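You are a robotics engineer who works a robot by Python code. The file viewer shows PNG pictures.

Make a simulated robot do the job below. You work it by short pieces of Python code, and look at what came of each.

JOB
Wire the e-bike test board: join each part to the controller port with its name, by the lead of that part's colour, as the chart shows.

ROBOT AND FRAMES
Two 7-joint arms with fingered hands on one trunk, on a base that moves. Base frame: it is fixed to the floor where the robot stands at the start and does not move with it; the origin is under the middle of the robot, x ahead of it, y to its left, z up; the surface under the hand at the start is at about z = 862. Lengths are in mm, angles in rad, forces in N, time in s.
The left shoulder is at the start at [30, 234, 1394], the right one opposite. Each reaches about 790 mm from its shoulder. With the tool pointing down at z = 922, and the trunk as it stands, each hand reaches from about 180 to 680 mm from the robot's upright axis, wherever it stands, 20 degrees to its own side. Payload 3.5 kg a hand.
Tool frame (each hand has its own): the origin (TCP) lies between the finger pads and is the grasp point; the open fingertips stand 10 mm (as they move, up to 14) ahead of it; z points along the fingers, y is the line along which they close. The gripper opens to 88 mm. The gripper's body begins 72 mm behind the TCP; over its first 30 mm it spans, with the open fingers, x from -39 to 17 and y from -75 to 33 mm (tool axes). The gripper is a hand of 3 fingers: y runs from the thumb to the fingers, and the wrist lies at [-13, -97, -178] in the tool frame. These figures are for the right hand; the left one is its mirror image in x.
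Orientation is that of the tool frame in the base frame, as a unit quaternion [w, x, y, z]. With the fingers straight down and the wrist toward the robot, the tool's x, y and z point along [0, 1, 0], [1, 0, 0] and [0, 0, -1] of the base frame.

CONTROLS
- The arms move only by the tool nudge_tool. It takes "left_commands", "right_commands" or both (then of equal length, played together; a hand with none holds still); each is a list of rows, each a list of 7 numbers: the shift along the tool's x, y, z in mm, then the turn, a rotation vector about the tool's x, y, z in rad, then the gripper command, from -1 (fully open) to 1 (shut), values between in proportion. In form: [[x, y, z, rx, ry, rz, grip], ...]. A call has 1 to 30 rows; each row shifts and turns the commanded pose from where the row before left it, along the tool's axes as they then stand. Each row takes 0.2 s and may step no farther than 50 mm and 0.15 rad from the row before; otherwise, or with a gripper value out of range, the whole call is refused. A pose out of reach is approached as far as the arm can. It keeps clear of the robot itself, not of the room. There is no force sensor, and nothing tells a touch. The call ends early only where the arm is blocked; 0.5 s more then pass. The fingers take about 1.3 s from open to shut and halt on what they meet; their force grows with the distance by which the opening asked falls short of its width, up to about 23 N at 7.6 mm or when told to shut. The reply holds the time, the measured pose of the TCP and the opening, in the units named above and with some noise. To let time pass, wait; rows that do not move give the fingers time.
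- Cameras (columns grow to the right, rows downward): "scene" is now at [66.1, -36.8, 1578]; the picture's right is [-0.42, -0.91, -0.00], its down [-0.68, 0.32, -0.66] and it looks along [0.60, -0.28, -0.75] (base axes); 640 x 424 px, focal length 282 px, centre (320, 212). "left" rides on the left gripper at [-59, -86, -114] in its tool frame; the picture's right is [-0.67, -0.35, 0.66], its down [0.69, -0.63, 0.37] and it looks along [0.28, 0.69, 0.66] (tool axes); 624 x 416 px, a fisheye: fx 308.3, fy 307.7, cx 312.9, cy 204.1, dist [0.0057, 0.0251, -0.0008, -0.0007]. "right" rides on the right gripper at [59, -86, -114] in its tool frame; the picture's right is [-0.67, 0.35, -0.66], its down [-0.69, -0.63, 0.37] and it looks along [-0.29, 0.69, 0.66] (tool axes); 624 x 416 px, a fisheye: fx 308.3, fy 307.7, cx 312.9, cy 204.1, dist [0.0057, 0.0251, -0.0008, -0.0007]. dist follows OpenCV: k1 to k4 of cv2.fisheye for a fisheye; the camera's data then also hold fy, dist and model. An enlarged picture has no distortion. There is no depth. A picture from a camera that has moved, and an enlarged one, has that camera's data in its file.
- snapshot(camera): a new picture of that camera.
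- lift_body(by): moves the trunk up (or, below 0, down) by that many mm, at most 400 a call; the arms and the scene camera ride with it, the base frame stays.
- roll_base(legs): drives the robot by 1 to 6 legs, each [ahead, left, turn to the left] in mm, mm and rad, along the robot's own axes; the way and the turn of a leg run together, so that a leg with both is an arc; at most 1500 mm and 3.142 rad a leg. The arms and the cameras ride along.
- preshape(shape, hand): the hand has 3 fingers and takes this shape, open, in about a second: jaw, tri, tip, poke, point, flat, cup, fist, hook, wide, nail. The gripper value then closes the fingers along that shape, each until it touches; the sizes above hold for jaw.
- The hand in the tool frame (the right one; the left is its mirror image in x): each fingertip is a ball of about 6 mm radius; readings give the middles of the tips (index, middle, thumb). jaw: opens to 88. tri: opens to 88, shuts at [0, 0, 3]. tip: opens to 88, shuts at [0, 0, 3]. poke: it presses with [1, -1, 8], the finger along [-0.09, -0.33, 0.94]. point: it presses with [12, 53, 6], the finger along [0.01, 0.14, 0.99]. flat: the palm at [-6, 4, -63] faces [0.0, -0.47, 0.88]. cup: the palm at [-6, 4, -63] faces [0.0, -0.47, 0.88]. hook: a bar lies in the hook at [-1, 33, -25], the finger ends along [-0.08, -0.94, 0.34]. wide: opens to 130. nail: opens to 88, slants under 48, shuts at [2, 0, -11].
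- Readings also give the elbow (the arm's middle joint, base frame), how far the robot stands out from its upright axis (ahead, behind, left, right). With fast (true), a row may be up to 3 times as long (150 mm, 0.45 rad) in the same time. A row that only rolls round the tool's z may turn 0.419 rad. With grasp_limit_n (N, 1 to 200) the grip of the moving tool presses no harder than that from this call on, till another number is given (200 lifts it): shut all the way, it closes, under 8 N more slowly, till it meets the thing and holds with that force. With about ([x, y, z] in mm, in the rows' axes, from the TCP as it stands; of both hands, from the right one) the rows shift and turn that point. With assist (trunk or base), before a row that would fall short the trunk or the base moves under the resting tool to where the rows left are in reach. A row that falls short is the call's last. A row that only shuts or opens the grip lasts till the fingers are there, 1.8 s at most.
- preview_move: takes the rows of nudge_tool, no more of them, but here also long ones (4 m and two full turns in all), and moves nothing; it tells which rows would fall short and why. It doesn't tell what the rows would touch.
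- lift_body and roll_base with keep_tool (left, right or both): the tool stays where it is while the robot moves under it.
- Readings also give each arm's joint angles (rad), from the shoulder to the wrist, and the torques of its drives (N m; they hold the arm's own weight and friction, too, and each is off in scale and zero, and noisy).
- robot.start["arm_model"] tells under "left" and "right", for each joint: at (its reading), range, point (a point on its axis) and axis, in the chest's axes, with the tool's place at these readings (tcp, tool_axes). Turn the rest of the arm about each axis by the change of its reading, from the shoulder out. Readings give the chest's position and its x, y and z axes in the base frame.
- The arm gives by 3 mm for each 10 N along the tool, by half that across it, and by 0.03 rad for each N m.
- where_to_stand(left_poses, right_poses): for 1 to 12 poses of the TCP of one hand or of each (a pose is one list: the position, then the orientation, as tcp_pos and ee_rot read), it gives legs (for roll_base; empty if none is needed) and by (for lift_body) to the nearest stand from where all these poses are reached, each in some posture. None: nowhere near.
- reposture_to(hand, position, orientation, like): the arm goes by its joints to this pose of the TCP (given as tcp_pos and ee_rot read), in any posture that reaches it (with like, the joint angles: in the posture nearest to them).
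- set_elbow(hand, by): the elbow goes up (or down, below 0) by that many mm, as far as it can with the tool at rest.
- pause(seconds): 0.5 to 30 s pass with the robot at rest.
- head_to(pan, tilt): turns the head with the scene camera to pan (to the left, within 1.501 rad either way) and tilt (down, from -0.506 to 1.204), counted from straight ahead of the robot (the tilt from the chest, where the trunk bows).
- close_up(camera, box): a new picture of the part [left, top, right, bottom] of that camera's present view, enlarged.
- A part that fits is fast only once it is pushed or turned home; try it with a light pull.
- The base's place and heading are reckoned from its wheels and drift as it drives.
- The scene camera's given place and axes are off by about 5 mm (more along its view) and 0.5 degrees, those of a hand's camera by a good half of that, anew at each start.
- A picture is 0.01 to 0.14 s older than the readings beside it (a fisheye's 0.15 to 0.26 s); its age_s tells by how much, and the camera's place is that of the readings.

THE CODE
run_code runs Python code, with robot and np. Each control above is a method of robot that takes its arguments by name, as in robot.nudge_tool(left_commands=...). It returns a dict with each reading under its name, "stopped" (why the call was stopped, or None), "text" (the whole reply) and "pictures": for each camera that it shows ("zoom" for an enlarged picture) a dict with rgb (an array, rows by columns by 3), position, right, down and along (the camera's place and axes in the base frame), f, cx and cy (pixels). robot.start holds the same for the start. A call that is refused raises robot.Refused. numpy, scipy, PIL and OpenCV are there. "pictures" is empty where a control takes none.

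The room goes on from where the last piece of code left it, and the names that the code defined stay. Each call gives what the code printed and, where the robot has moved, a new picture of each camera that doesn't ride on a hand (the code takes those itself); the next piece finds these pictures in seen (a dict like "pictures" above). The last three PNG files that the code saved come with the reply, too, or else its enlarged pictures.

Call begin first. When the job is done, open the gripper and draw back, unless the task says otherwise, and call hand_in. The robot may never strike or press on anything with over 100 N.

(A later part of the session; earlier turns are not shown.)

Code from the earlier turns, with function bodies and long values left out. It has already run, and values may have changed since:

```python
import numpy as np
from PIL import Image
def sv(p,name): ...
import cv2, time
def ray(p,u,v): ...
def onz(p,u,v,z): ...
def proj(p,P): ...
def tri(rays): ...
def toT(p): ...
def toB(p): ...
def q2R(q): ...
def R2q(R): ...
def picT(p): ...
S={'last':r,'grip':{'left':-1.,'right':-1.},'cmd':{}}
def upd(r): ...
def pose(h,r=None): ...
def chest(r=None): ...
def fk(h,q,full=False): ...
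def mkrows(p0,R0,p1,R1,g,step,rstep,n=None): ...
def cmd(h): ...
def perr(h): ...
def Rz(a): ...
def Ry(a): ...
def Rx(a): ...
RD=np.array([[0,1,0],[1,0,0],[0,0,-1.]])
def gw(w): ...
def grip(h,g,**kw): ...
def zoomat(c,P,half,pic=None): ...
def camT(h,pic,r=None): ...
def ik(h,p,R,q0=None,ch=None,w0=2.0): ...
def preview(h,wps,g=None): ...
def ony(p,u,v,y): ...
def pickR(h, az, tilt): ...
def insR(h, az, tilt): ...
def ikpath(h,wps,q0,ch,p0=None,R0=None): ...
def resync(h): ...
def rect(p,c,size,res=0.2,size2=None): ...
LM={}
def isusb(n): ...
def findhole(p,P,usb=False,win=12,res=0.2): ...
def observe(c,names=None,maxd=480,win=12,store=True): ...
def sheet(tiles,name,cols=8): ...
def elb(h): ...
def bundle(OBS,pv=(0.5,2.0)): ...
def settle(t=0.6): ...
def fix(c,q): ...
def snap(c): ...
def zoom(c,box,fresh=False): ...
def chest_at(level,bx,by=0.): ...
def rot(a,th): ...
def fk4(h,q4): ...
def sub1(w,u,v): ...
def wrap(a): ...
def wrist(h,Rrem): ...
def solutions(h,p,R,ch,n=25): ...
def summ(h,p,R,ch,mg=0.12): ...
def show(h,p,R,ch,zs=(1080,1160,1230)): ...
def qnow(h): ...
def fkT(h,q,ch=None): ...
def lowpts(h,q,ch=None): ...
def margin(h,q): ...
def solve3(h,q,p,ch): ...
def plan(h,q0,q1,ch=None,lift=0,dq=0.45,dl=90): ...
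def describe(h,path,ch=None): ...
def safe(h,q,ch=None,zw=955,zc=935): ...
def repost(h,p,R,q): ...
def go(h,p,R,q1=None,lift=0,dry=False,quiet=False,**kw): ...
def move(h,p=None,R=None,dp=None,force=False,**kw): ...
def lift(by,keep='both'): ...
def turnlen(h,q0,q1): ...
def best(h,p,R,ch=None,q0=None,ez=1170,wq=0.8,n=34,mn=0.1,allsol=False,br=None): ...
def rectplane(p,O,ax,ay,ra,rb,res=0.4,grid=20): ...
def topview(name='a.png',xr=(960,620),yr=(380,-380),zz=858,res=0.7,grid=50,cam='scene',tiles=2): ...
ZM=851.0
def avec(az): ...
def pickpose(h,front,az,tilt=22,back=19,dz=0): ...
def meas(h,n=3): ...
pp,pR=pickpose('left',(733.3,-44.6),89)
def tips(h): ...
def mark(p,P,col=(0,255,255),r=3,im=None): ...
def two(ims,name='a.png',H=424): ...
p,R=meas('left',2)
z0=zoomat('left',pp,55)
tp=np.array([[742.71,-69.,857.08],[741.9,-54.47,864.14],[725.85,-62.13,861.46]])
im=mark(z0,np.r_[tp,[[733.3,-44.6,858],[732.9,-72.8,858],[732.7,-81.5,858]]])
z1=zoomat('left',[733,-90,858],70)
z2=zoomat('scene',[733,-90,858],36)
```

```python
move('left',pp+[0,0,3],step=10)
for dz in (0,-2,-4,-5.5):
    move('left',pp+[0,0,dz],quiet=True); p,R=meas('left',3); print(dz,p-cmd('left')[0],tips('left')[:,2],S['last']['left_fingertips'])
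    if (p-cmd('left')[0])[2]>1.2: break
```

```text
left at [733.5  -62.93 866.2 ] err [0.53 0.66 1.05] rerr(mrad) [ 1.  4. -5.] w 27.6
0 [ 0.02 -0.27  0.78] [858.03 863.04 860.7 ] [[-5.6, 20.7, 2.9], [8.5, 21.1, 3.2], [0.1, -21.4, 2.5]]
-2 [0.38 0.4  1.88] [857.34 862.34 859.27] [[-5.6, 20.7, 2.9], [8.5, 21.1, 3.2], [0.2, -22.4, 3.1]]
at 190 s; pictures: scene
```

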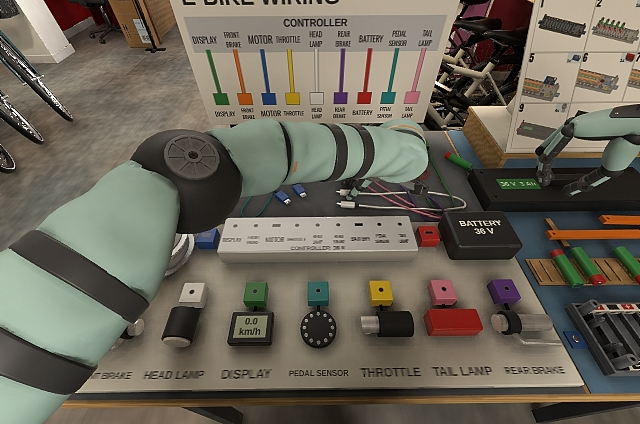

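```python
for dz in (-3.5,-5,-6.5):
    move('left',pp+[0,0,dz],quiet=True); p,R=meas('left',3); print(dz,p-cmd('left')[0],tips('left')[:,2],S['last']['left_fingertips'],S['last']['left_joint torques'])
    if (p-cmd('left')[0])[2]>2.8: break
```

```text
-3.5 [0.03 0.58 3.61] [856.73 862.7  859.51] [[-5.2, 21.0, 4.1], [8.5, 21.1, 3.2], [0.2, -22.4, 3.1]] [13.03, 3.61, 2.76, -1.66, 0.64, 0.09, 0.21]
at 192 s; pictures: scene
```

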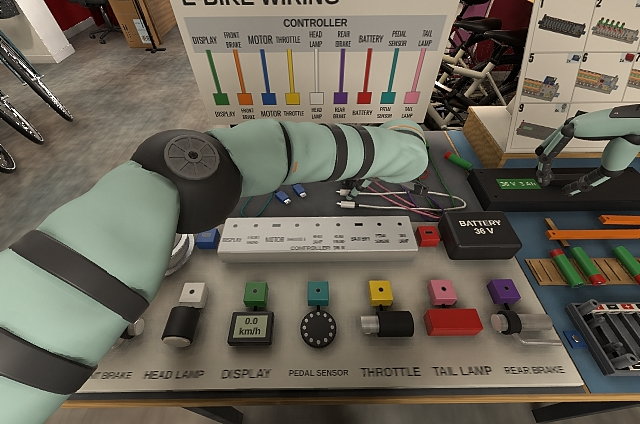

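```python
move('left',pp+[0,0,-1.5],quiet=True)
grip('left',1.0,grasp_limit_n=4); settle(1.0); print(S['last']['left_grip_width'],S['last']['left_fingertips'],perr('left')[0]); print(tips('left'))
z1=zoomat('left',pp,55); z2=zoomat('scene',pp,36)
two([mark(z,np.r_[tips('left'),[[733.3,-44.6,858],[732.9,-72.8,858]]]) for z in (z1,z2)],H=500)
```

```text
left width 7.1 tips [[-4.6, 9.6, 3.9], [9.6, 8.8, 3.5], [0.3, -11.2, 3.0]] 
7.0 [[-4.6, 9.6, 3.9], [9.6, 8.8, 3.5], [0.3, -9.0, 2.9]] [-0.45  0.73  2.05]
[[742.05 -65.9  857.36]
 [741.54 -52.86 863.03]
 [723.55 -61.31 860.13]]
at 195 s; pictures: scene, a.png
```

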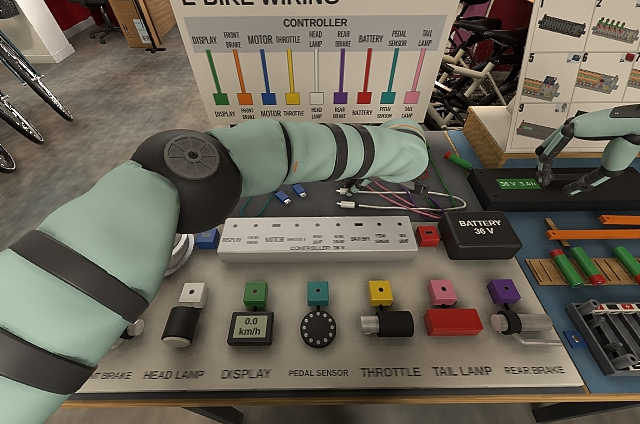

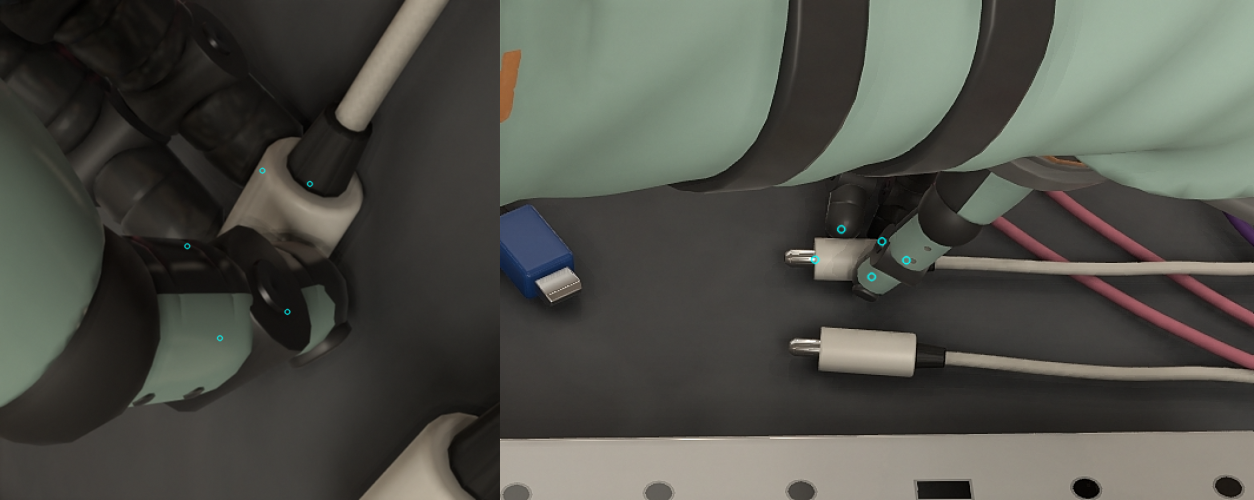

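```python
move('left',dp=[0,0,12],step=4); settle(); print(S['last']['left_fingertips'])
move('left',dp=[0,0,20],step=8); settle(); print(S['last']['left_fingertips'])
z1=zoomat('left',pose('left')[0],55); z2=zoomat('scene',pose('left')[0],36)
two([mark(z,tips('left')) for z in (z1,z2)],H=500)
```

```text
left at [733.03 -63.11 872.4 ] err [ 0.06  0.49 -0.25] rerr(mrad) [-0.  2. -2.] w 6.5
[[-3.4, 10.0, 3.2], [9.4, 7.8, 2.5], [-0.5, -10.4, 2.0]]
left at [733.91 -62.89 892.3 ] err [ 0.94  0.71 -0.35] rerr(mrad) [-0.  2. -2.] w 5.7
[[-3.4, 10.0, 3.2], [10.2, 8.9, 4.2], [-0.1, -9.4, 2.8]]
at 198 s; pictures: scene, a.png
```

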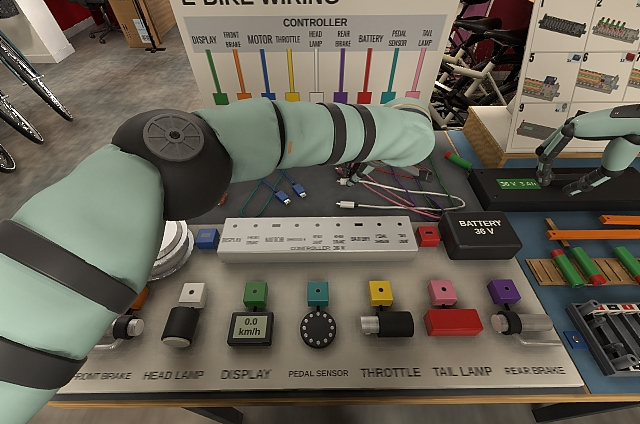

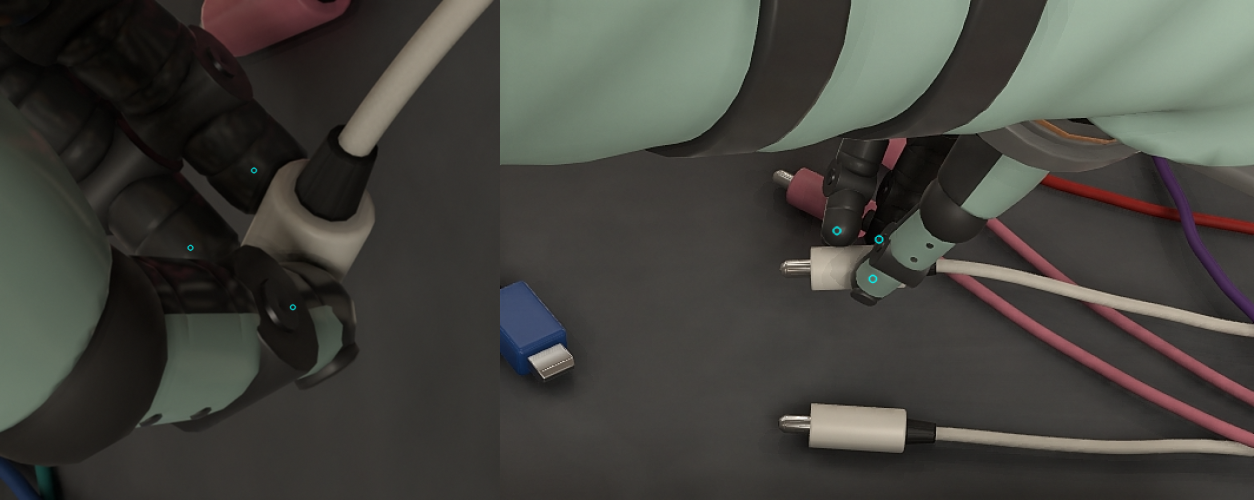

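```python
k1=624/500; k2=424/500
p,R=pose('left')
X,e=tri([ray(z1,359*k1,143*k1),ray(z2,(936-500)*k2,266*k2)]); print(X,e,R.T@(X-p))
for u,v in ((782,268),(812,268)):
    o,d=ray(z2,(u-500)*k2,v*k2); t=(R[:,1]@(p-o))/(R[:,1]@d); print(o+t*d,R.T@(o+t*d-p))
print(tips('left'))
settle(3); print(S['last']['left_grip_width'],S['last']['left_fingertips'])
z1=zoomat('left',pose('left')[0],55); z2=zoomat('scene',pose('left')[0],36)
two([mark(z,tips('left')) for z in (z1,z2)],H=500)
```

```text
[732.17 -81.13 887.05] [0.69, 0.69] [-18.94  -1.46  -1.98]
[734.53 -35.49 885.13] [22.7  -0.   16.89]
[734.35 -44.44 885.27] [14.45  0.   13.41]
[[743.95 -65.   888.04]
 [743.12 -52.   892.21]
 [724.62 -61.72 889.68]]
5.9 [[-4.8, 10.9, 4.1], [9.6, 9.1, 3.4], [-0.1, -9.4, 2.8]]
at 201 s; pictures: scene, a.png
```

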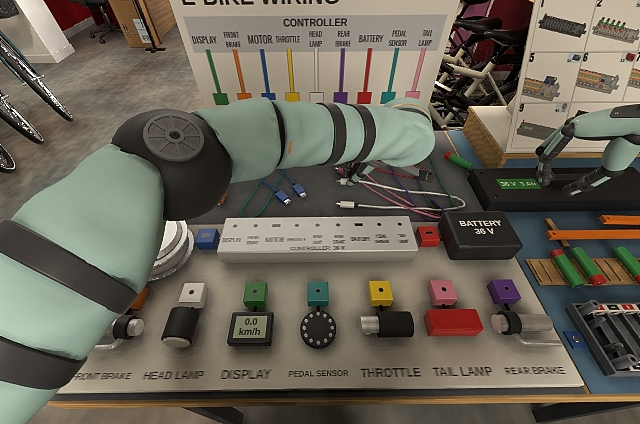

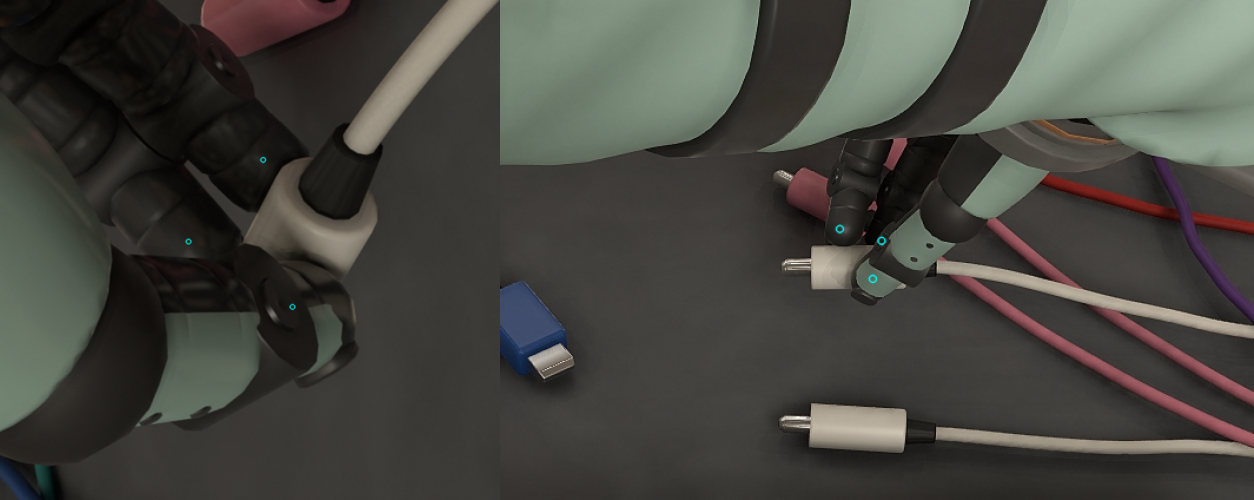

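```python
move('left',dp=[0,0,-22],step=8); ims=[]
for F in (7,10,14):
    grip('left',1.0,grasp_limit_n=F); settle(2); print(F,S['last']['left_grip_width'],S['last']['left_fingertips'])
    ims.append(zoomat('left',pose('left')[0],40)['rgb'])
two(ims,H=400)
```

```text
left at [732.06 -63.36 870.7 ] err [-0.91  0.24  0.05] rerr(mrad) [ 1.  3. -3.] w 6.2
left width 7.6 tips [[-5.7, 9.9, 2.9], [10.1, 7.7, 3.7], [-0.5, -9.3, 1.5]] 
7 7.0 [[-6.6, 9.9, 3.8], [10.1, 7.7, 3.7], [-0.5, -9.3, 1.5]]
left width 7.2 tips [[-5.0, 8.4, 2.4], [8.4, 7.8, 2.8], [-0.5, -9.3, 1.5]] 
10 4.5 [[-5.0, 6.4, 2.0], [9.1, 4.6, 2.3], [-1.5, -3.0, 1.0]]
left width 0.0 tips [[-4.2, 4.0, 2.8], [9.9, 2.0, 3.6], [0.2, -2.9, 1.6]] 
14 0.0 [[-5.6, 4.5, 4.0], [9.9, 2.0, 3.6], [0.2, -2.9, 1.6]]
at 210 s; pictures: scene, a.png
```

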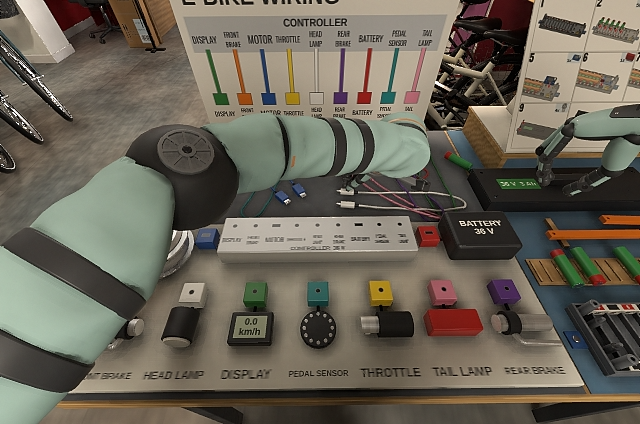

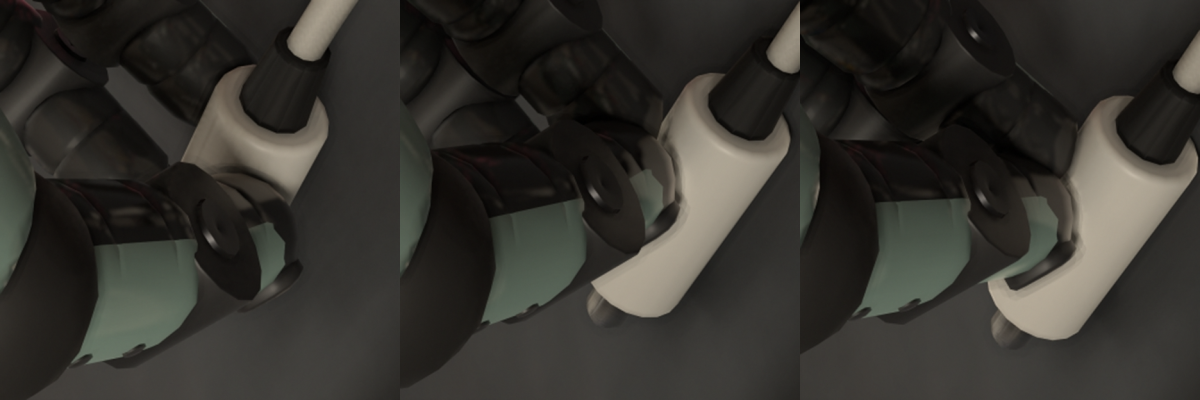

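```python
grip('left',gw(30)); move('left',dp=[0,0,70],step=20)
ims=[]
for sh in ('tri','tip','nail'):
    upd(robot.preshape(shape=sh,hand='left')); S['grip']['left']=-1.; print(sh)
    for w in (40,26,14,6):
        r=upd(robot.nudge_tool(left_commands=[[0,0,0,0,0,0,gw(w)]],grasp_limit_n=10)); S['grip']['left']=gw(w); settle(0.8); print(w,S['last']['left_grip_width'],S['last']['left_fingertips'])
        if w==14: ims.append(zoomat('left',pose('left')[0]-25*pose('left')[1][:,2],100)['rgb'])
two(ims,H=420)
```

```text
left width 30.8 tips [[-4.4, 20.7, 3.0], [9.1, 20.8, 3.7], [-0.2, -22.5, 2.3]] 
left at [733.72 -64.98 941.8 ] err [ 0.75 -1.39  1.15] rerr(mrad) [ 1.  4. -5.] w 30.8
tri
40 40.3 [[-6.6, 26.3, 4.4], [6.8, 26.0, 3.5], [0.5, -26.5, 1.7]]
26 25.4 [[-7.2, 19.4, 3.1], [7.8, 17.6, 3.1], [0.3, -20.0, 3.1]]
14 15.6 [[-6.8, 12.6, 2.7], [7.1, 13.2, 3.1], [-0.1, -13.7, 2.1]]
6 7.3 [[-6.8, 9.0, 2.7], [7.0, 8.8, 2.2], [0.6, -10.1, 2.0]]
tip
40 39.8 [[0.5, 26.1, 3.4], [8.3, -2.7, -38.7], [-0.7, -26.7, 3.2]]
26 27.2 [[0.0, 19.0, 3.1], [7.6, -2.2, -39.5], [0.4, -19.8, 2.0]]
14 14.1 [[0.0, 13.2, 3.0], [6.4, -3.3, -39.9], [0.2, -14.7, 1.9]]
6 3.8 [[0.1, 10.6, 3.9], [6.4, -3.3, -39.9], [0.0, -9.8, 3.0]]
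nail
40 40.2 [[-1.3, 25.0, -10.9], [7.0, -2.5, -38.8], [-0.4, -27.0, -10.6]]
26 26.6 [[-2.6, 19.1, -10.7], [7.5, -3.2, -40.7], [-0.4, -19.8, -11.8]]
14 14.5 [[-3.5, 13.3, -10.3], [7.5, -3.2, -40.7], [-2.4, -12.7, -12.4]]
6 5.9 [[-2.6, 9.3, -9.8], [7.5, -3.7, -39.0], [-2.2, -8.6, -12.0]]
at 240 s; pictures: scene, a.png
```

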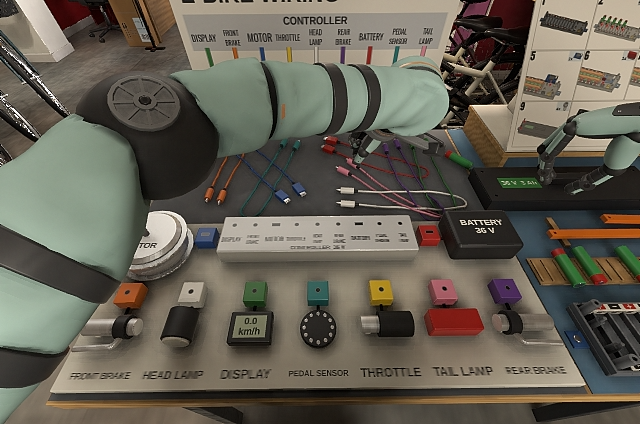

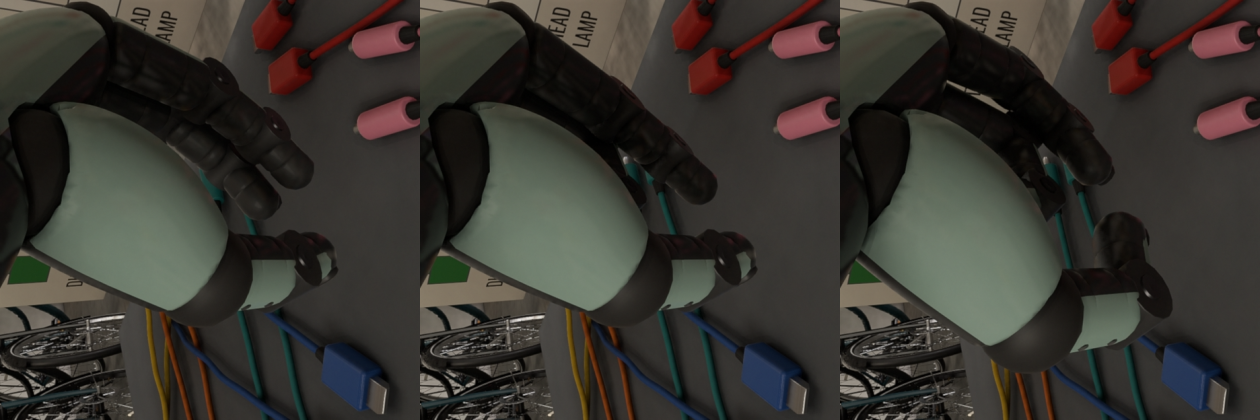

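```python
upd(robot.preshape(shape='tip',hand='left')); grip('left',gw(28),grasp_limit_n=10); settle()
def crop(cam,c,half=35,res=0.2,zz=858,grid=10,pic=None):
    pic=pic or snap(cam); P=np.array([c[0],c[1],zz],float); d=np.linalg.norm(P-pic['position'])
    z=zoomat(cam,P,max(half*1.35*pic['f']/d,30),pic)
    return rectplane(z,np.array([0,0,zz]),np.array([0,1.,0]),np.array([1.,0,0]),(c[1]+half,c[1]-half),(c[0]+half,c[0]-half),res,grid)
two([crop('left',(733,-60),res=0.15),crop('scene',(733,-60),res=0.15)],H=466)
```

```text
left width 26.0 tips [[0.2, 16.5, 3.2], [7.3, -2.8, -39.5], [-0.5, -18.7, 2.4]]
at 244 s; pictures: scene, a.png
```

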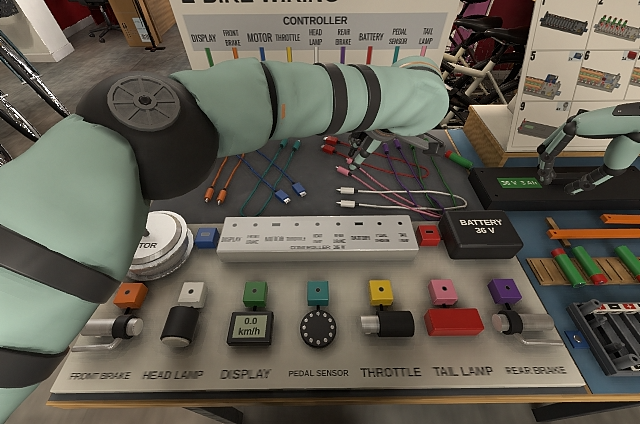

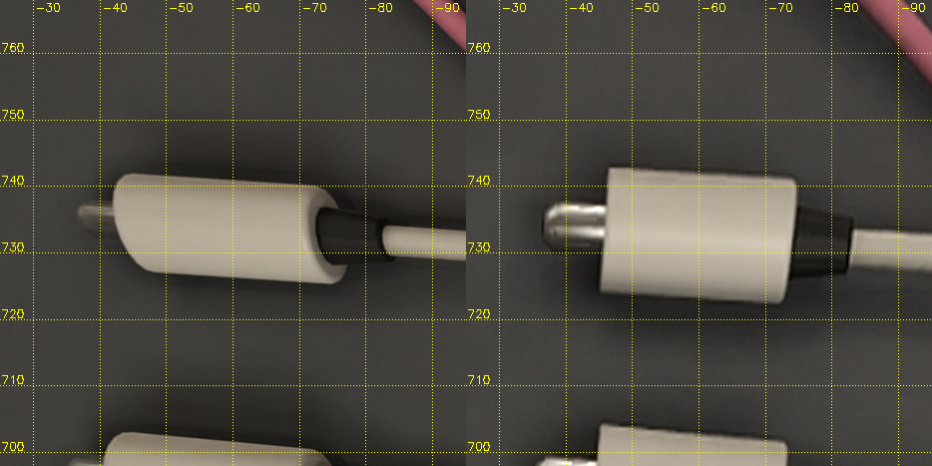

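```python
def pickpose(h,front,az,tilt=30,back=16,dz=0):
    R=pickR(h,az,tilt); c=np.array([front[0],front[1],ZM+6+dz])-avec(az)*back
    return c-R@[0,0,3.],R
pp,pR=pickpose('left',(734,-45.5),86.5)
move('left',pp+[0,0,40],pR); move('left',pp+[0,0,8],step=12); move('left',pp+[0,0,-1.5],step=5); p,R=meas('left',2); print(p-pp,tips('left'))
grip('left',1.0,grasp_limit_n=4); settle(1.0); print(S['last']['left_grip_width'],S['last']['left_fingertips'],perr('left')[0])
move('left',dp=[0,0,12],step=4); ims=[]
for F in (4,8,14,22):
    grip('left',1.0,grasp_limit_n=F); settle(2); print(F,S['last']['left_grip_width'],S['last']['left_fingertips'])
    ims.append(zoomat('left',pose('left')[0],40)['rgb'])
two(ims,H=330)
```

```text
left at [733.5  -62.08 899.8 ] err [0.57 0.89 0.2 ] rerr(mrad) [-2. -1.  3.] w 27.2
left at [733.26 -61.42 868.4 ] err [0.33 1.54 0.8 ] rerr(mrad) [-2. -1.  3.] w 27.2
left at [733.01 -63.65 860.4 ] err [ 0.08 -0.68  2.3 ] rerr(mrad) [-2. -1.  3.] w 27.5
[ 0.21 -0.74  0.5 ] [[752.89 -63.34 857.28]
 [729.65 -76.85 897.88]
 [713.03 -61.41 858.89]]
left width 16.0 tips [[0.2, 16.0, 3.7], [7.3, -2.8, -39.5], [-0.4, -16.0, 2.0]] 
6.1 [[-1.1, 9.4, 4.3], [6.5, -3.9, -43.0], [0.3, -12.5, 2.5]] [1.57 1.36 2.2 ]
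left at [733.49 -63.79 870.9 ] err [ 0.56 -0.82  0.8 ] rerr(mrad) [-1.  1.  6.] w 6.2
left width 6.6 tips [[-0.8, 7.2, 3.9], [6.4, -3.7, -44.5], [-0.1, -13.3, 2.0]] 
4 6.8 [[-0.8, 7.2, 3.9], [6.4, -3.7, -44.5], [-1.2, -12.3, 2.9]]
left width 6.5 tips [[-1.6, 9.4, 4.0], [6.4, -3.7, -44.5], [-0.8, -12.5, 2.1]] 
8 6.7 [[-1.6, 9.4, 4.0], [7.3, -3.4, -46.0], [-0.8, -12.5, 2.1]]
left width 6.0 tips [[0.0, 8.8, 4.5], [7.4, -2.8, -46.5], [-0.8, -12.5, 2.1]] 
14 5.6 [[0.0, 8.8, 4.5], [8.0, -1.3, -49.6], [-0.8, -12.5, 2.1]]
left width 5.5 tips [[-1.3, 9.1, 4.2], [8.0, -1.3, -49.6], [-1.1, -10.3, 1.8]] 
22 5.9 [[-2.1, 7.8, 4.4], [8.0, -1.3, -49.6], [-1.1, -10.3, 1.8]]
at 260 s; pictures: scene, a.png
```

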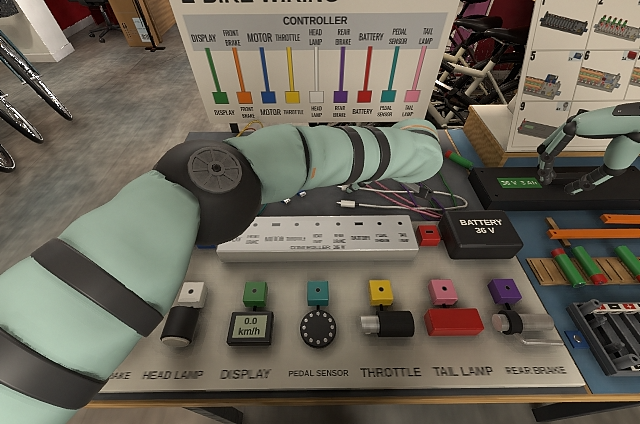

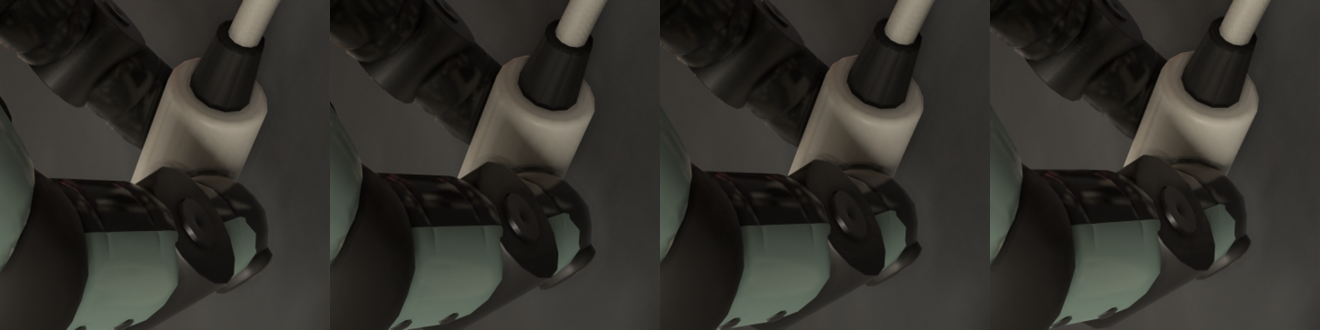

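```python
grip('left',1.0,grasp_limit_n=15)
move('left',dp=[0,0,35],step=12); move('left',[690,-40,955],step=15); settle()
sv(snap('left'),'a.png')
Ri=insR('left',-75,30)
go('left',[625,0,965],Ri,br=1,dry=True)
```

```text
left width 6.0 tips [[0.5, 9.1, 3.5], [8.0, -1.3, -49.6], [-2.7, -11.1, 1.9]] 
left at [733.34 -63.1  905.5 ] err [ 0.41 -0.13  0.4 ] rerr(mrad) [-1.  1.  6.] w 5.3
left at [690.5  -40.34 955.9 ] err [ 0.5  -0.34  0.9 ] rerr(mrad) [-2. -1.  5.] w 5.6
no posture
at 264 s; pictures: scene, a.png
```

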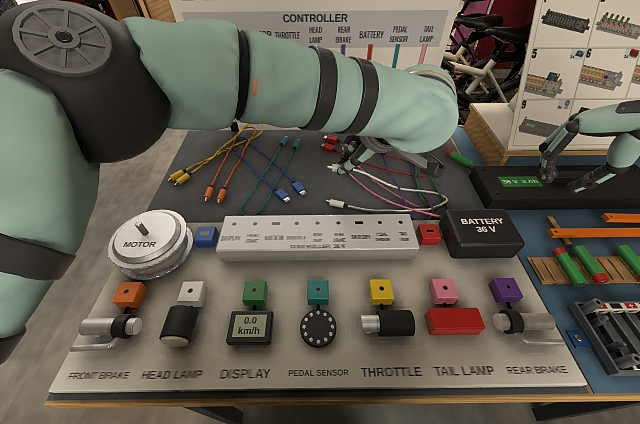

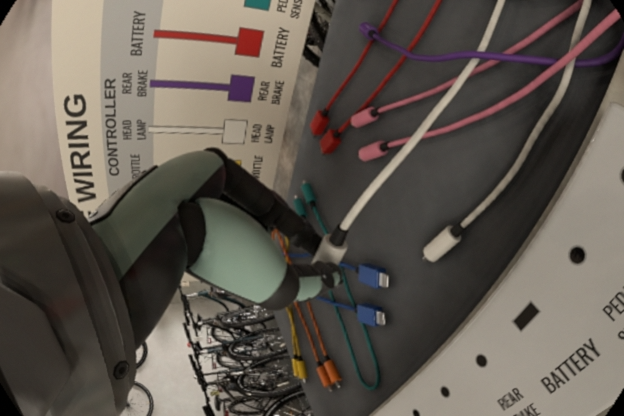

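```python
bx=toT([*S['last']['robot x, y, heading'][:2],0])[0]; print(bx)
for lv in (-290,-220,-150,-80):
    for az in (-60,-75,-90):
        print(lv,az,[show('left',[608,2,zz],insR('left',az,30),chest_at(lv,bx),zs=(1120,1200,1260)).split('|')[1] for zz in (915,960)])
```

```text
95.7692356018509
-290 -60 ['  1125:(2.8 1.6 -0.4)', '  ']
-290 -75 ['  1145:(2.8 1.1 -0.2) 1201:(2.7 1.1 0.1) 1237:(2.7 1.1 0.3)', '  1256:(2.8 1.0 0.2)']
-290 -90 ['  1144:(2.8 0.6 -0.1) 1194:(2.5 0.7 0.3) 1226:(2.4 0.8 0.5)', '  1193:(2.9 0.6 0.0) 1258:(2.4 0.7 0.6)']
-220 -60 ['  1113:(2.7 1.4 -0.5) 1196:(2.7 1.5 -0.0) 1253:(2.8 1.4 0.4)', '  1109:(2.8 1.5 -0.7) 1197:(2.8 1.4 -0.3) 1260:(2.9 1.4 0.1)']
-220 -75 ['  1123:(2.7 1.0 -0.4) 1196:(2.6 1.1 0.1) 1246:(2.5 1.2 0.4)', '  1198:(2.8 1.0 -0.2) 1253:(2.7 1.0 0.2)']
-220 -90 ['  1115:(2.8 0.5 -0.3) 1196:(2.4 0.7 0.3) 1240:(2.2 0.9 0.6)', '  1199:(2.7 0.5 0.0) 1263:(2.3 0.7 0.6)']
-150 -60 ['  1111:(2.6 1.3 -0.5) 1204:(2.6 1.4 0.0) 1252:(2.7 1.4 0.4)', '  1125:(2.7 1.3 -0.6) 1206:(2.7 1.4 -0.2) 1264:(2.7 1.4 0.1)']
-150 -75 ['  1126:(2.6 0.8 -0.3) 1192:(2.5 0.9 0.1) 1250:(2.4 1.1 0.5)', '  1122:(2.8 0.8 -0.6) 1195:(2.7 0.9 -0.2) 1263:(2.5 1.0 0.2)']
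-150 -90 ['  1121:(2.7 0.3 -0.3) 1196:(2.2 0.6 0.4) 1247:(2.1 0.9 0.7)', '  1083:(-2.8 0.4 -1.4) 1201:(2.5 0.5 0.1) 1261:(2.2 0.7 0.6)']
-80 -60 ['  1121:(2.4 1.0 -0.4) 1198:(2.5 1.2 0.0) 1252:(2.6 1.3 0.4)', '  1113:(2.5 1.1 -0.7) 1201:(2.6 1.2 -0.2) 1253:(2.6 1.3 0.0)']
-80 -75 ['  1121:(2.5 0.6 -0.4) 1205:(2.3 0.9 0.2) 1252:(2.4 1.1 0.5)', '  1114:(2.8 0.6 -0.8) 1196:(2.5 0.8 -0.2) 1257:(2.4 0.9 0.2)']
-80 -90 ['  1120:(2.6 0.1 -0.3) 1197:(1.9 0.5 0.6) 1248:(1.9 0.9 0.8)', '  1115:(-2.7 0.2 -1.5) 1204:(2.2 0.4 0.3) 1258:(2.0 0.6 0.6)']
at 264 s; pictures: none, as the robot has not moved
```

```python
move('left',[650,0,960],step=15)
lift(150); settle(); print(pose('left')[0],qnow('left'))
go('left',[620,0,960],Ri,br=1,dry=True,ez=1210)
```

```text
left at [649.13   0.34 960.  ] err [-0.87  0.34 -0.  ] rerr(mrad) [-3. -2.  3.] w 5.5
lift None [-310.0, 145.0] False
[649.35   0.32 959.5 ] [ 1.8   0.17 -1.96  1.21  1.61 -1.53  1.82]
  [ 1.85  0.32 -2.    1.27  1.76 -1.11  1.56] tcp [643.   3. 962.] elb [ 445.  193. 1301.] wr [ 579.  -14. 1153.] cam [ 569.  -70. 1075.] z [-0.2  0.2 -1. ]
  [ 1.83  0.49 -2.04  1.35  1.91 -0.69  1.3 ] tcp [639.   3. 961.] elb [ 446.  243. 1308.] wr [ 599.   55. 1153.] cam [ 582.  -25. 1102.] z [-0.3 -0.1 -1. ]
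  [ 1.76  0.62 -2.08  1.44  2.06 -0.27  1.04] tcp [634.   2. 961.] elb [ 443.  287. 1298.] wr [ 595.  116. 1124.] cam [ 583.   22. 1105.] z [-0.3 -0.5 -0.8]
  [ 1.69  0.69 -2.12  1.56  2.21  0.15  0.79] tcp [629.   1. 961.] elb [ 439.  314. 1282.] wr [ 568.  150. 1084.] cam [ 568.   54. 1092.] z [-0.2 -0.7 -0.7]
  [ 1.65  0.69 -2.16  1.68  2.36  0.57  0.53] tcp [625.   1. 960.] elb [ 439.  320. 1269.] wr [ 527.  152. 1053.] cam [ 544.   61. 1078.] z [ 0.  -0.8 -0.5]
  [ 1.66  0.62 -2.2   1.79  2.51  0.99  0.27] tcp [620.  -0. 960.] elb [ 444.  301. 1265.] wr [ 485.  130. 1038.] cam [ 519.   45. 1068.] z [ 0.2 -0.8 -0.5]
[[], [], [], [], [], []]
at 273 s; pictures: scene
```

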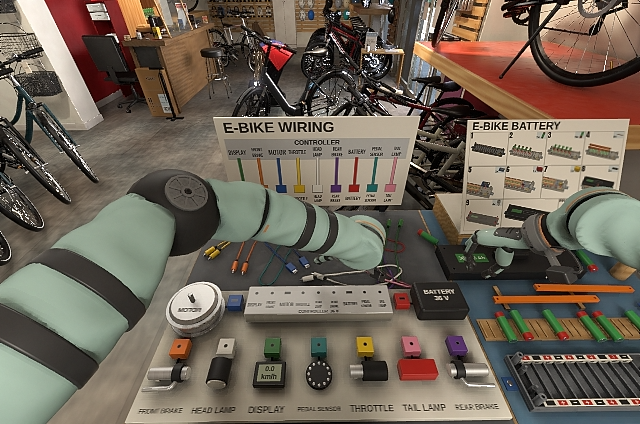

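```python
go('left',[620,0,960],Ri,br=1,ez=1210); upd(robot.head_to(pan=0,tilt=0.8)); settle()
z1=zoomat('left',pose('left')[0],70); z2=zoomat('scene',pose('left')[0]+[0,0,-20],36)
sv(z1,'a.png'); sv(z2,'b.png'); print(S['last']['left_grip_width'],S['last']['left_fingertips'])
```

```text
left at [619.93  -0.85 959.8 ] elbow [ 442.  305. 1267.] q [ 1.65  0.63 -2.2   1.8   2.51  0.99  0.27]
0.0 [[-2.1, -1.8, 2.4], [7.5, -2.9, -40.1], [6.5, -0.6, 0.8]]
at 284 s; pictures: scene, a.png, b.png
```

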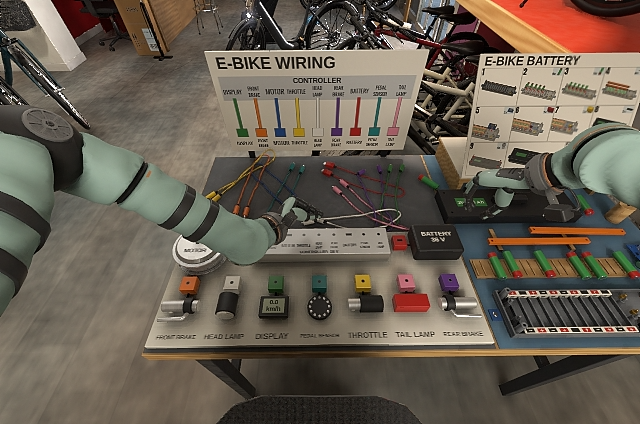

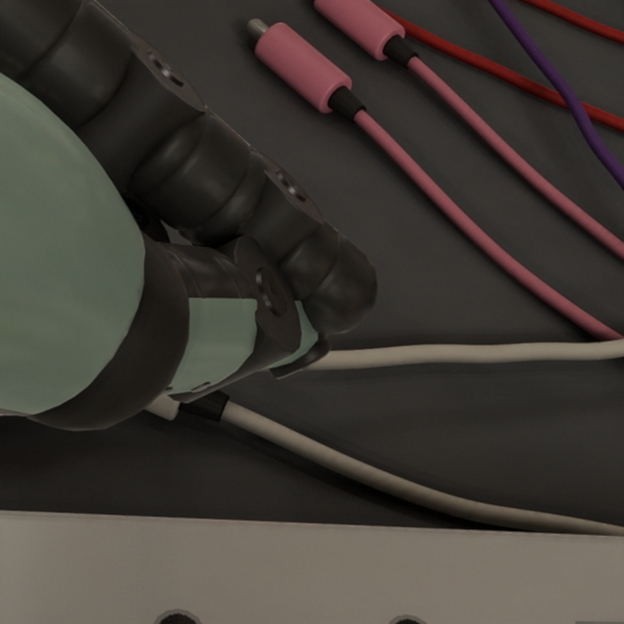

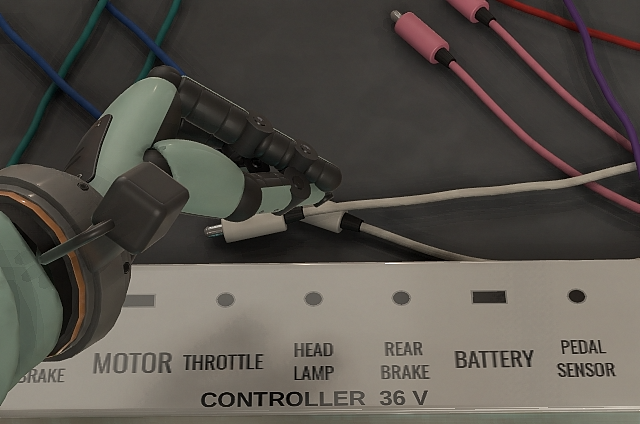

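```python
grip('left',gw(28))
go('left',[620,230,1010],Rz(-20)@RD,br=-1); settle()
topview(tiles=3); sv(zoomat('left',[680,0,858],70),'b.png')
```

```text
left width 29.2 tips [[-0.1, 19.8, 3.8], [7.5, -2.9, -40.1], [1.0, -21.0, 2.1]] 
left at [ 618.95  231.73 1009.8 ] elbow [ 322.  476. 1193.] q [ 0.96  1.18 -0.9   1.89  1.38 -1.2   0.95]
at 293 s; pictures: scene, a.png, b.png
```

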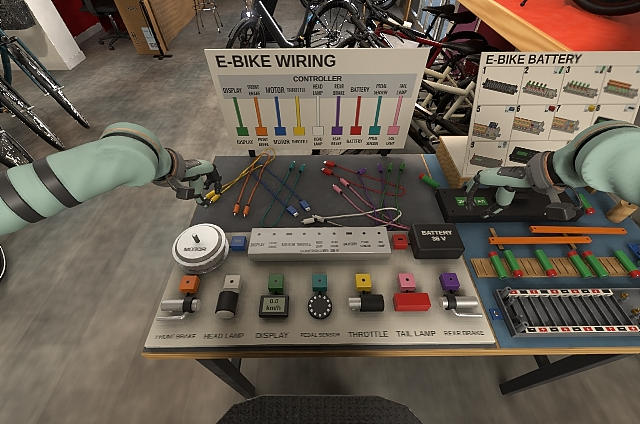

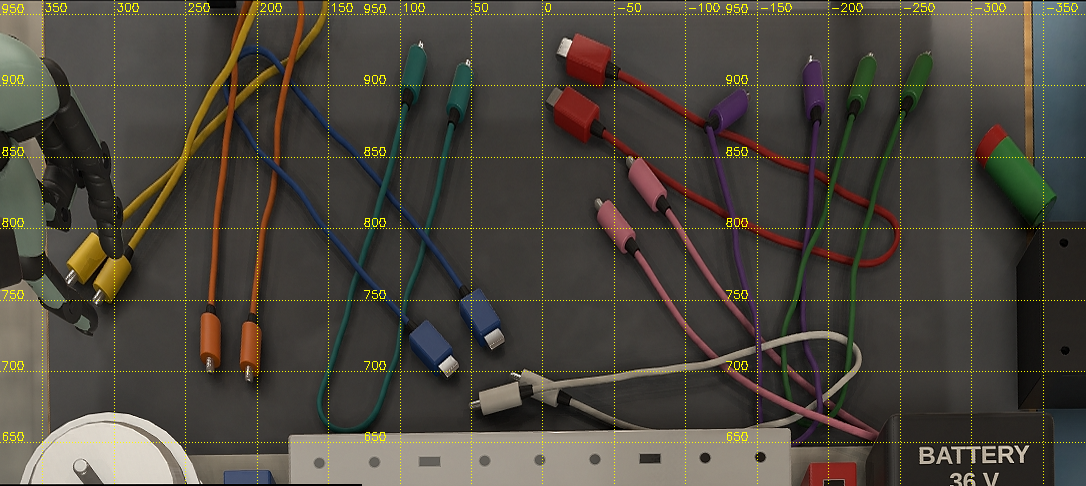

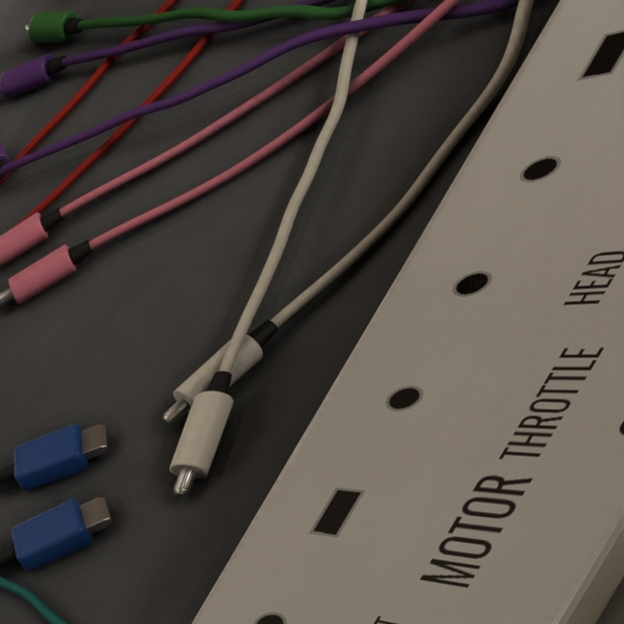

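```python
two([crop('left',(805,-55),res=0.15),crop('scene',(805,-55),res=0.15)],H=466)
pp,pR=pickpose('left',(812,-43),30)
for lv in (-290,-220,-150):
    print(lv,show('left',pp,pR,chest_at(lv,bx),zs=(1060,1120,1180)))
    print('   ',show('left',pp+[-40,20,50],insR('left',-100,30),chest_at(lv,bx),zs=(1060,1120,1180)))
ppo,pRo=pickpose('left',(706,205),180)
for lv in (-290,-220,-150):
    print(lv,show('left',ppo,pRo,chest_at(lv,bx),zs=(1060,1120,1180)))
    print('   ',show('left',ppo+[0,0,70],insR('left',-20,30),chest_at(lv,bx),zs=(1060,1120,1180)))
```

```text
-290 1061:(1.3 -0.9 0.3) 1120:(1.5 -0.6 0.3) 1159:(2.0 -0.3 0.2)  |  1061:(-2.3 0.9 2.9)
    1063:(2.5 -0.3 0.4) 1115:(-2.4 -0.3 -0.7) 1165:(-1.5 -0.6 -1.0)  |  1063:(-0.7 0.3 -2.9) 1115:(0.6 0.3 2.3) 1165:(1.3 0.6 1.8)
-220 1060:(0.8 -0.8 -0.3) 1119:(2.2 -0.4 -0.3)  |  1060:(-2.8 0.8 2.4) 1119:(-1.1 0.4 2.7)
    1058:(2.5 -0.5 0.2) 1122:(-2.4 -0.5 -0.6) 1154:(-1.7 -0.7 -0.8)  |  1068:(-0.7 0.5 3.0) 1122:(0.5 0.5 2.3) 1154:(1.1 0.7 2.0)
-150   |  
      |  
-290   |  
    1057:(0.9 -1.9 -2.7) 1123:(0.9 -1.8 -2.5) 1186:(1.0 -1.6 -2.3)  |  1057:(2.8 1.9 -0.8)
-220   |  
    1060:(0.6 -1.7 -2.8) 1112:(0.7 -1.7 -2.6) 1176:(0.8 -1.6 -2.4)  |  1060:(2.7 1.7 -0.8) 1112:(2.8 1.7 -0.5)
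-150   |  
    1071:(0.3 -1.5 -3.0) 1119:(0.4 -1.5 -2.7) 1179:(0.6 -1.5 -2.5)  |  1055:(2.5 1.5 -0.8) 1119:(2.7 1.5 -0.5) 1179:(2.9 1.5 -0.2)
at 293 s; pictures: a.png
```

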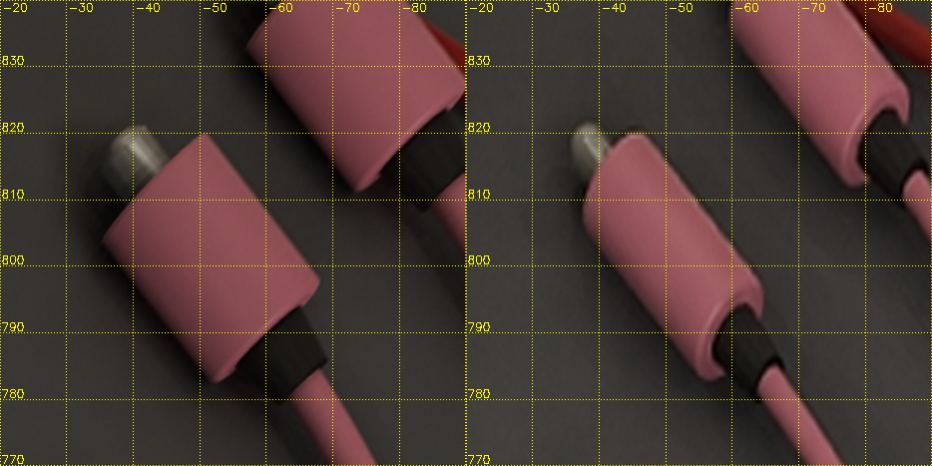

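```python
lift(-100)
def pickB(h,front,az,dip=40,back=15,dz=0):
    R=insR(h,az,dip); c=np.array([front[0],front[1],ZM+6+dz])-avec(az)*back
    return c-R@[0,0,3.],R
pp,pR=pickB('right',(812,-43),36)
print(show('right',pp,pR,chest(),zs=(1060,1120,1180)))
for az in (-150,-120,-90,-60,-30,0,20,40):
    print(az,show('right',LM['c_pink']+[0,0,20],pickR('right',az,40),chest(),zs=(1060,1120,1180)))
```

```text
lift None [-210.0, 245.0] False
1093:(0.8 -1.2 -3.0) 1121:(0.8 -1.2 -2.9) 1176:(1.0 -0.9 -2.6)  |  1147:(-2.8 1.1 -0.2) 1176:(-2.7 0.9 0.1)
-150 1178:(2.7 -2.6 2.8)  |  1178:(-2.5 2.6 -2.4)
-120 1150:(2.3 -2.7 2.7) 1187:(2.2 -2.4 2.5)  |  1187:(-2.7 2.4 -2.4)
-90 1085:(1.8 -2.7 2.3) 1109:(1.7 -2.6 2.2) 1177:(1.7 -2.2 2.2)  |  1219:(-2.8 2.0 -2.3)
-60 1068:(1.1 -2.1 1.4) 1113:(1.1 -2.0 1.5) 1177:(1.2 -1.8 1.6)  |  
-30 1055:(0.9 -1.4 0.6) 1113:(0.8 -1.3 0.8) 1179:(0.7 -1.1 1.0)  |  
0 1053:(1.3 -0.9 -0.4) 1119:(1.2 -0.6 -0.3) 1184:(0.8 -0.4 0.1)  |  1053:(-2.3 0.9 2.3) 1119:(-2.3 0.6 2.6) 1172:(-2.4 0.4 2.9)
20 1061:(1.9 -0.9 -1.2) 1122:(2.1 -0.6 -1.3) 1184:(2.4 -0.4 -1.7)  |  1061:(-1.7 0.9 1.5) 1122:(-1.4 0.6 1.5) 1184:(-0.9 0.4 1.2)
40 1056:(2.4 -1.2 -1.6) 1117:(2.6 -1.0 -1.9) 1167:(2.8 -0.8 -2.1)  |  1056:(-1.4 1.2 0.9) 1117:(-1.1 1.0 0.8) 1179:(-0.6 0.8 0.5)
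at 296 s; pictures: scene
```

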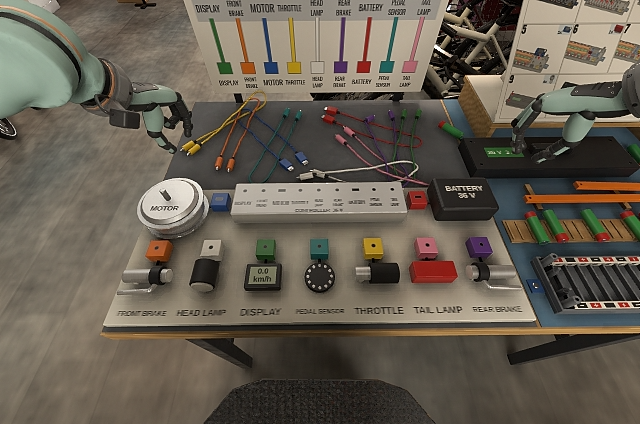

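```python
upd(robot.preshape(shape='tip',hand='right')); grip('right',gw(26),grasp_limit_n=10)
go('left',[560,300,1040],Rz(-20)@RD,br=-1)
for hh in (0,30,70): print(hh,show('right',pp+[0,0,hh],pR,chest(),zs=(1140,1180,1220,1260)))
go('right',pp+[0,0,60],pR,br=-1,ez=1230,dry=True,lift=30)
```

```text
right width 25.6 tips [[-0.2, 16.8, 3.3], [-6.9, -2.7, -39.9], [0.1, -17.5, 2.4]] 
left at [ 561.06  300.1  1040.6 ] elbow [ 251.  525. 1168.] q [ 0.78  1.65 -0.34  2.16  1.89 -1.33  0.87]
0 1134:(0.8 -1.1 -2.8) 1175:(1.0 -0.9 -2.6)  |  1146:(-2.8 1.1 -0.2) 1175:(-2.7 0.9 0.1)
30 1145:(0.9 -1.2 -2.9) 1183:(1.0 -1.0 -2.7) 1202:(1.0 -0.9 -2.6)  |  1158:(-2.9 1.1 -0.3) 1183:(-2.7 1.0 -0.1) 1202:(-2.6 0.9 0.0)
70 1160:(0.9 -1.2 -3.0) 1175:(1.0 -1.2 -2.9) 1215:(1.0 -1.0 -2.8) 1234:(1.1 -0.9 -2.7)  |  1175:(-2.8 1.2 -0.4) 1175:(-2.8 1.2 -0.4) 1215:(-2.7 1.0 -0.2) 1234:(-2.5 0.9 0.0)
  [ 1.05  1.5  -0.6   2.05  1.97 -1.27 -0.08] tcp [ 593. -263. 1038.] elb [ 300. -510. 1158.] wr [ 510. -322. 1213.] cam [ 472. -298. 1127.] z [ 0.3 -0.2 -0.9]
  [ 1.29  1.4  -0.88  2.05  1.81 -1.22 -0.52] tcp [ 627. -228. 1030.] elb [ 339. -489. 1166.] wr [ 525. -273. 1200.] cam [ 508. -291. 1107.] z [ 0.6 -0.3 -0.7]
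  [ 1.49  1.29 -1.17  2.01  1.66 -1.17 -0.96] tcp [ 661. -193. 1019.] elb [ 375. -461. 1180.] wr [ 542. -227. 1179.] cam [ 558. -277. 1098.] z [ 0.8 -0.2 -0.5]
  [ 1.67  1.15 -1.45  1.92  1.5  -1.12 -1.4 ] tcp [ 695. -158. 1001.] elb [ 409. -423. 1198.] wr [ 561. -184. 1151.] cam [ 614. -246. 1099.] z [ 0.9  0.1 -0.3]
  [ 1.83  0.97 -1.73  1.79  1.34 -1.07 -1.83] tcp [ 730. -123.  978.] elb [ 440. -370. 1217.] wr [ 582. -142. 1115.] cam [ 665. -189. 1102.] z [ 0.9  0.3 -0.3]
  [ 1.96  0.72 -2.02  1.6   1.19 -1.02 -2.27] tcp [764. -88. 950.] elb [ 464. -297. 1229.] wr [ 603.  -99. 1073.] cam [ 699. -104. 1089.] z [ 0.8  0.5 -0.4]
  [ 2.01  0.41 -2.3   1.35  1.03 -0.97 -2.71] tcp [798. -53. 919.] elb [ 474. -209. 1218.] wr [ 624.  -60. 1024.] cam [ 708.  -13. 1038.] z [ 0.6  0.5 -0.6]
[[], [], [], [], [], [], []]
at 301 s; pictures: scene
```

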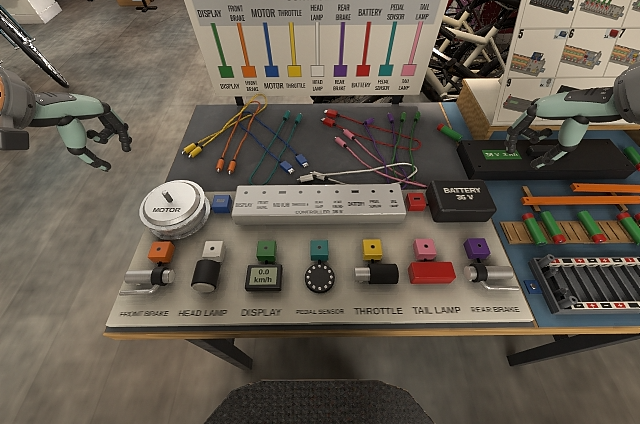

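```python
go('right',pp+[0,0,60],pR,br=-1,ez=1230,lift=30)
move('right',pp+[0,0,14],step=15); p,R=meas('right',2); print(p-pp,tips('right'),elb('right'),qnow('right'))
M=np.r_[tips('right')[[0,2]],[[819.5,-37.7,857.5],[812,-43,857.5],[782.5,-65,857.5]]]
two([mark(z,M) for z in (zoomat('right',pp,55),zoomat('left',pp+[-50,0,20],80))],H=500)
```

```text
right at [798.55 -53.18 918.6 ] elbow [ 471. -211. 1219.] q [ 1.98  0.4  -2.28  1.33  1.03 -0.98 -2.72]
right at [797.39 -52.65 873.1 ] err [-0.61  0.52  0.17] rerr(mrad) [-1.  2. -4.] w 27.5
[-0.81  0.77 14.62] [[809.55 -66.42 872.04]
 [767.99 -69.99 893.34]
 [787.16 -36.21 872.37]] [ 474.51 -203.64 1180.6 ] [ 1.87  0.35 -2.29  1.25  0.96 -0.98 -2.67]
at 312 s; pictures: scene, a.png
```

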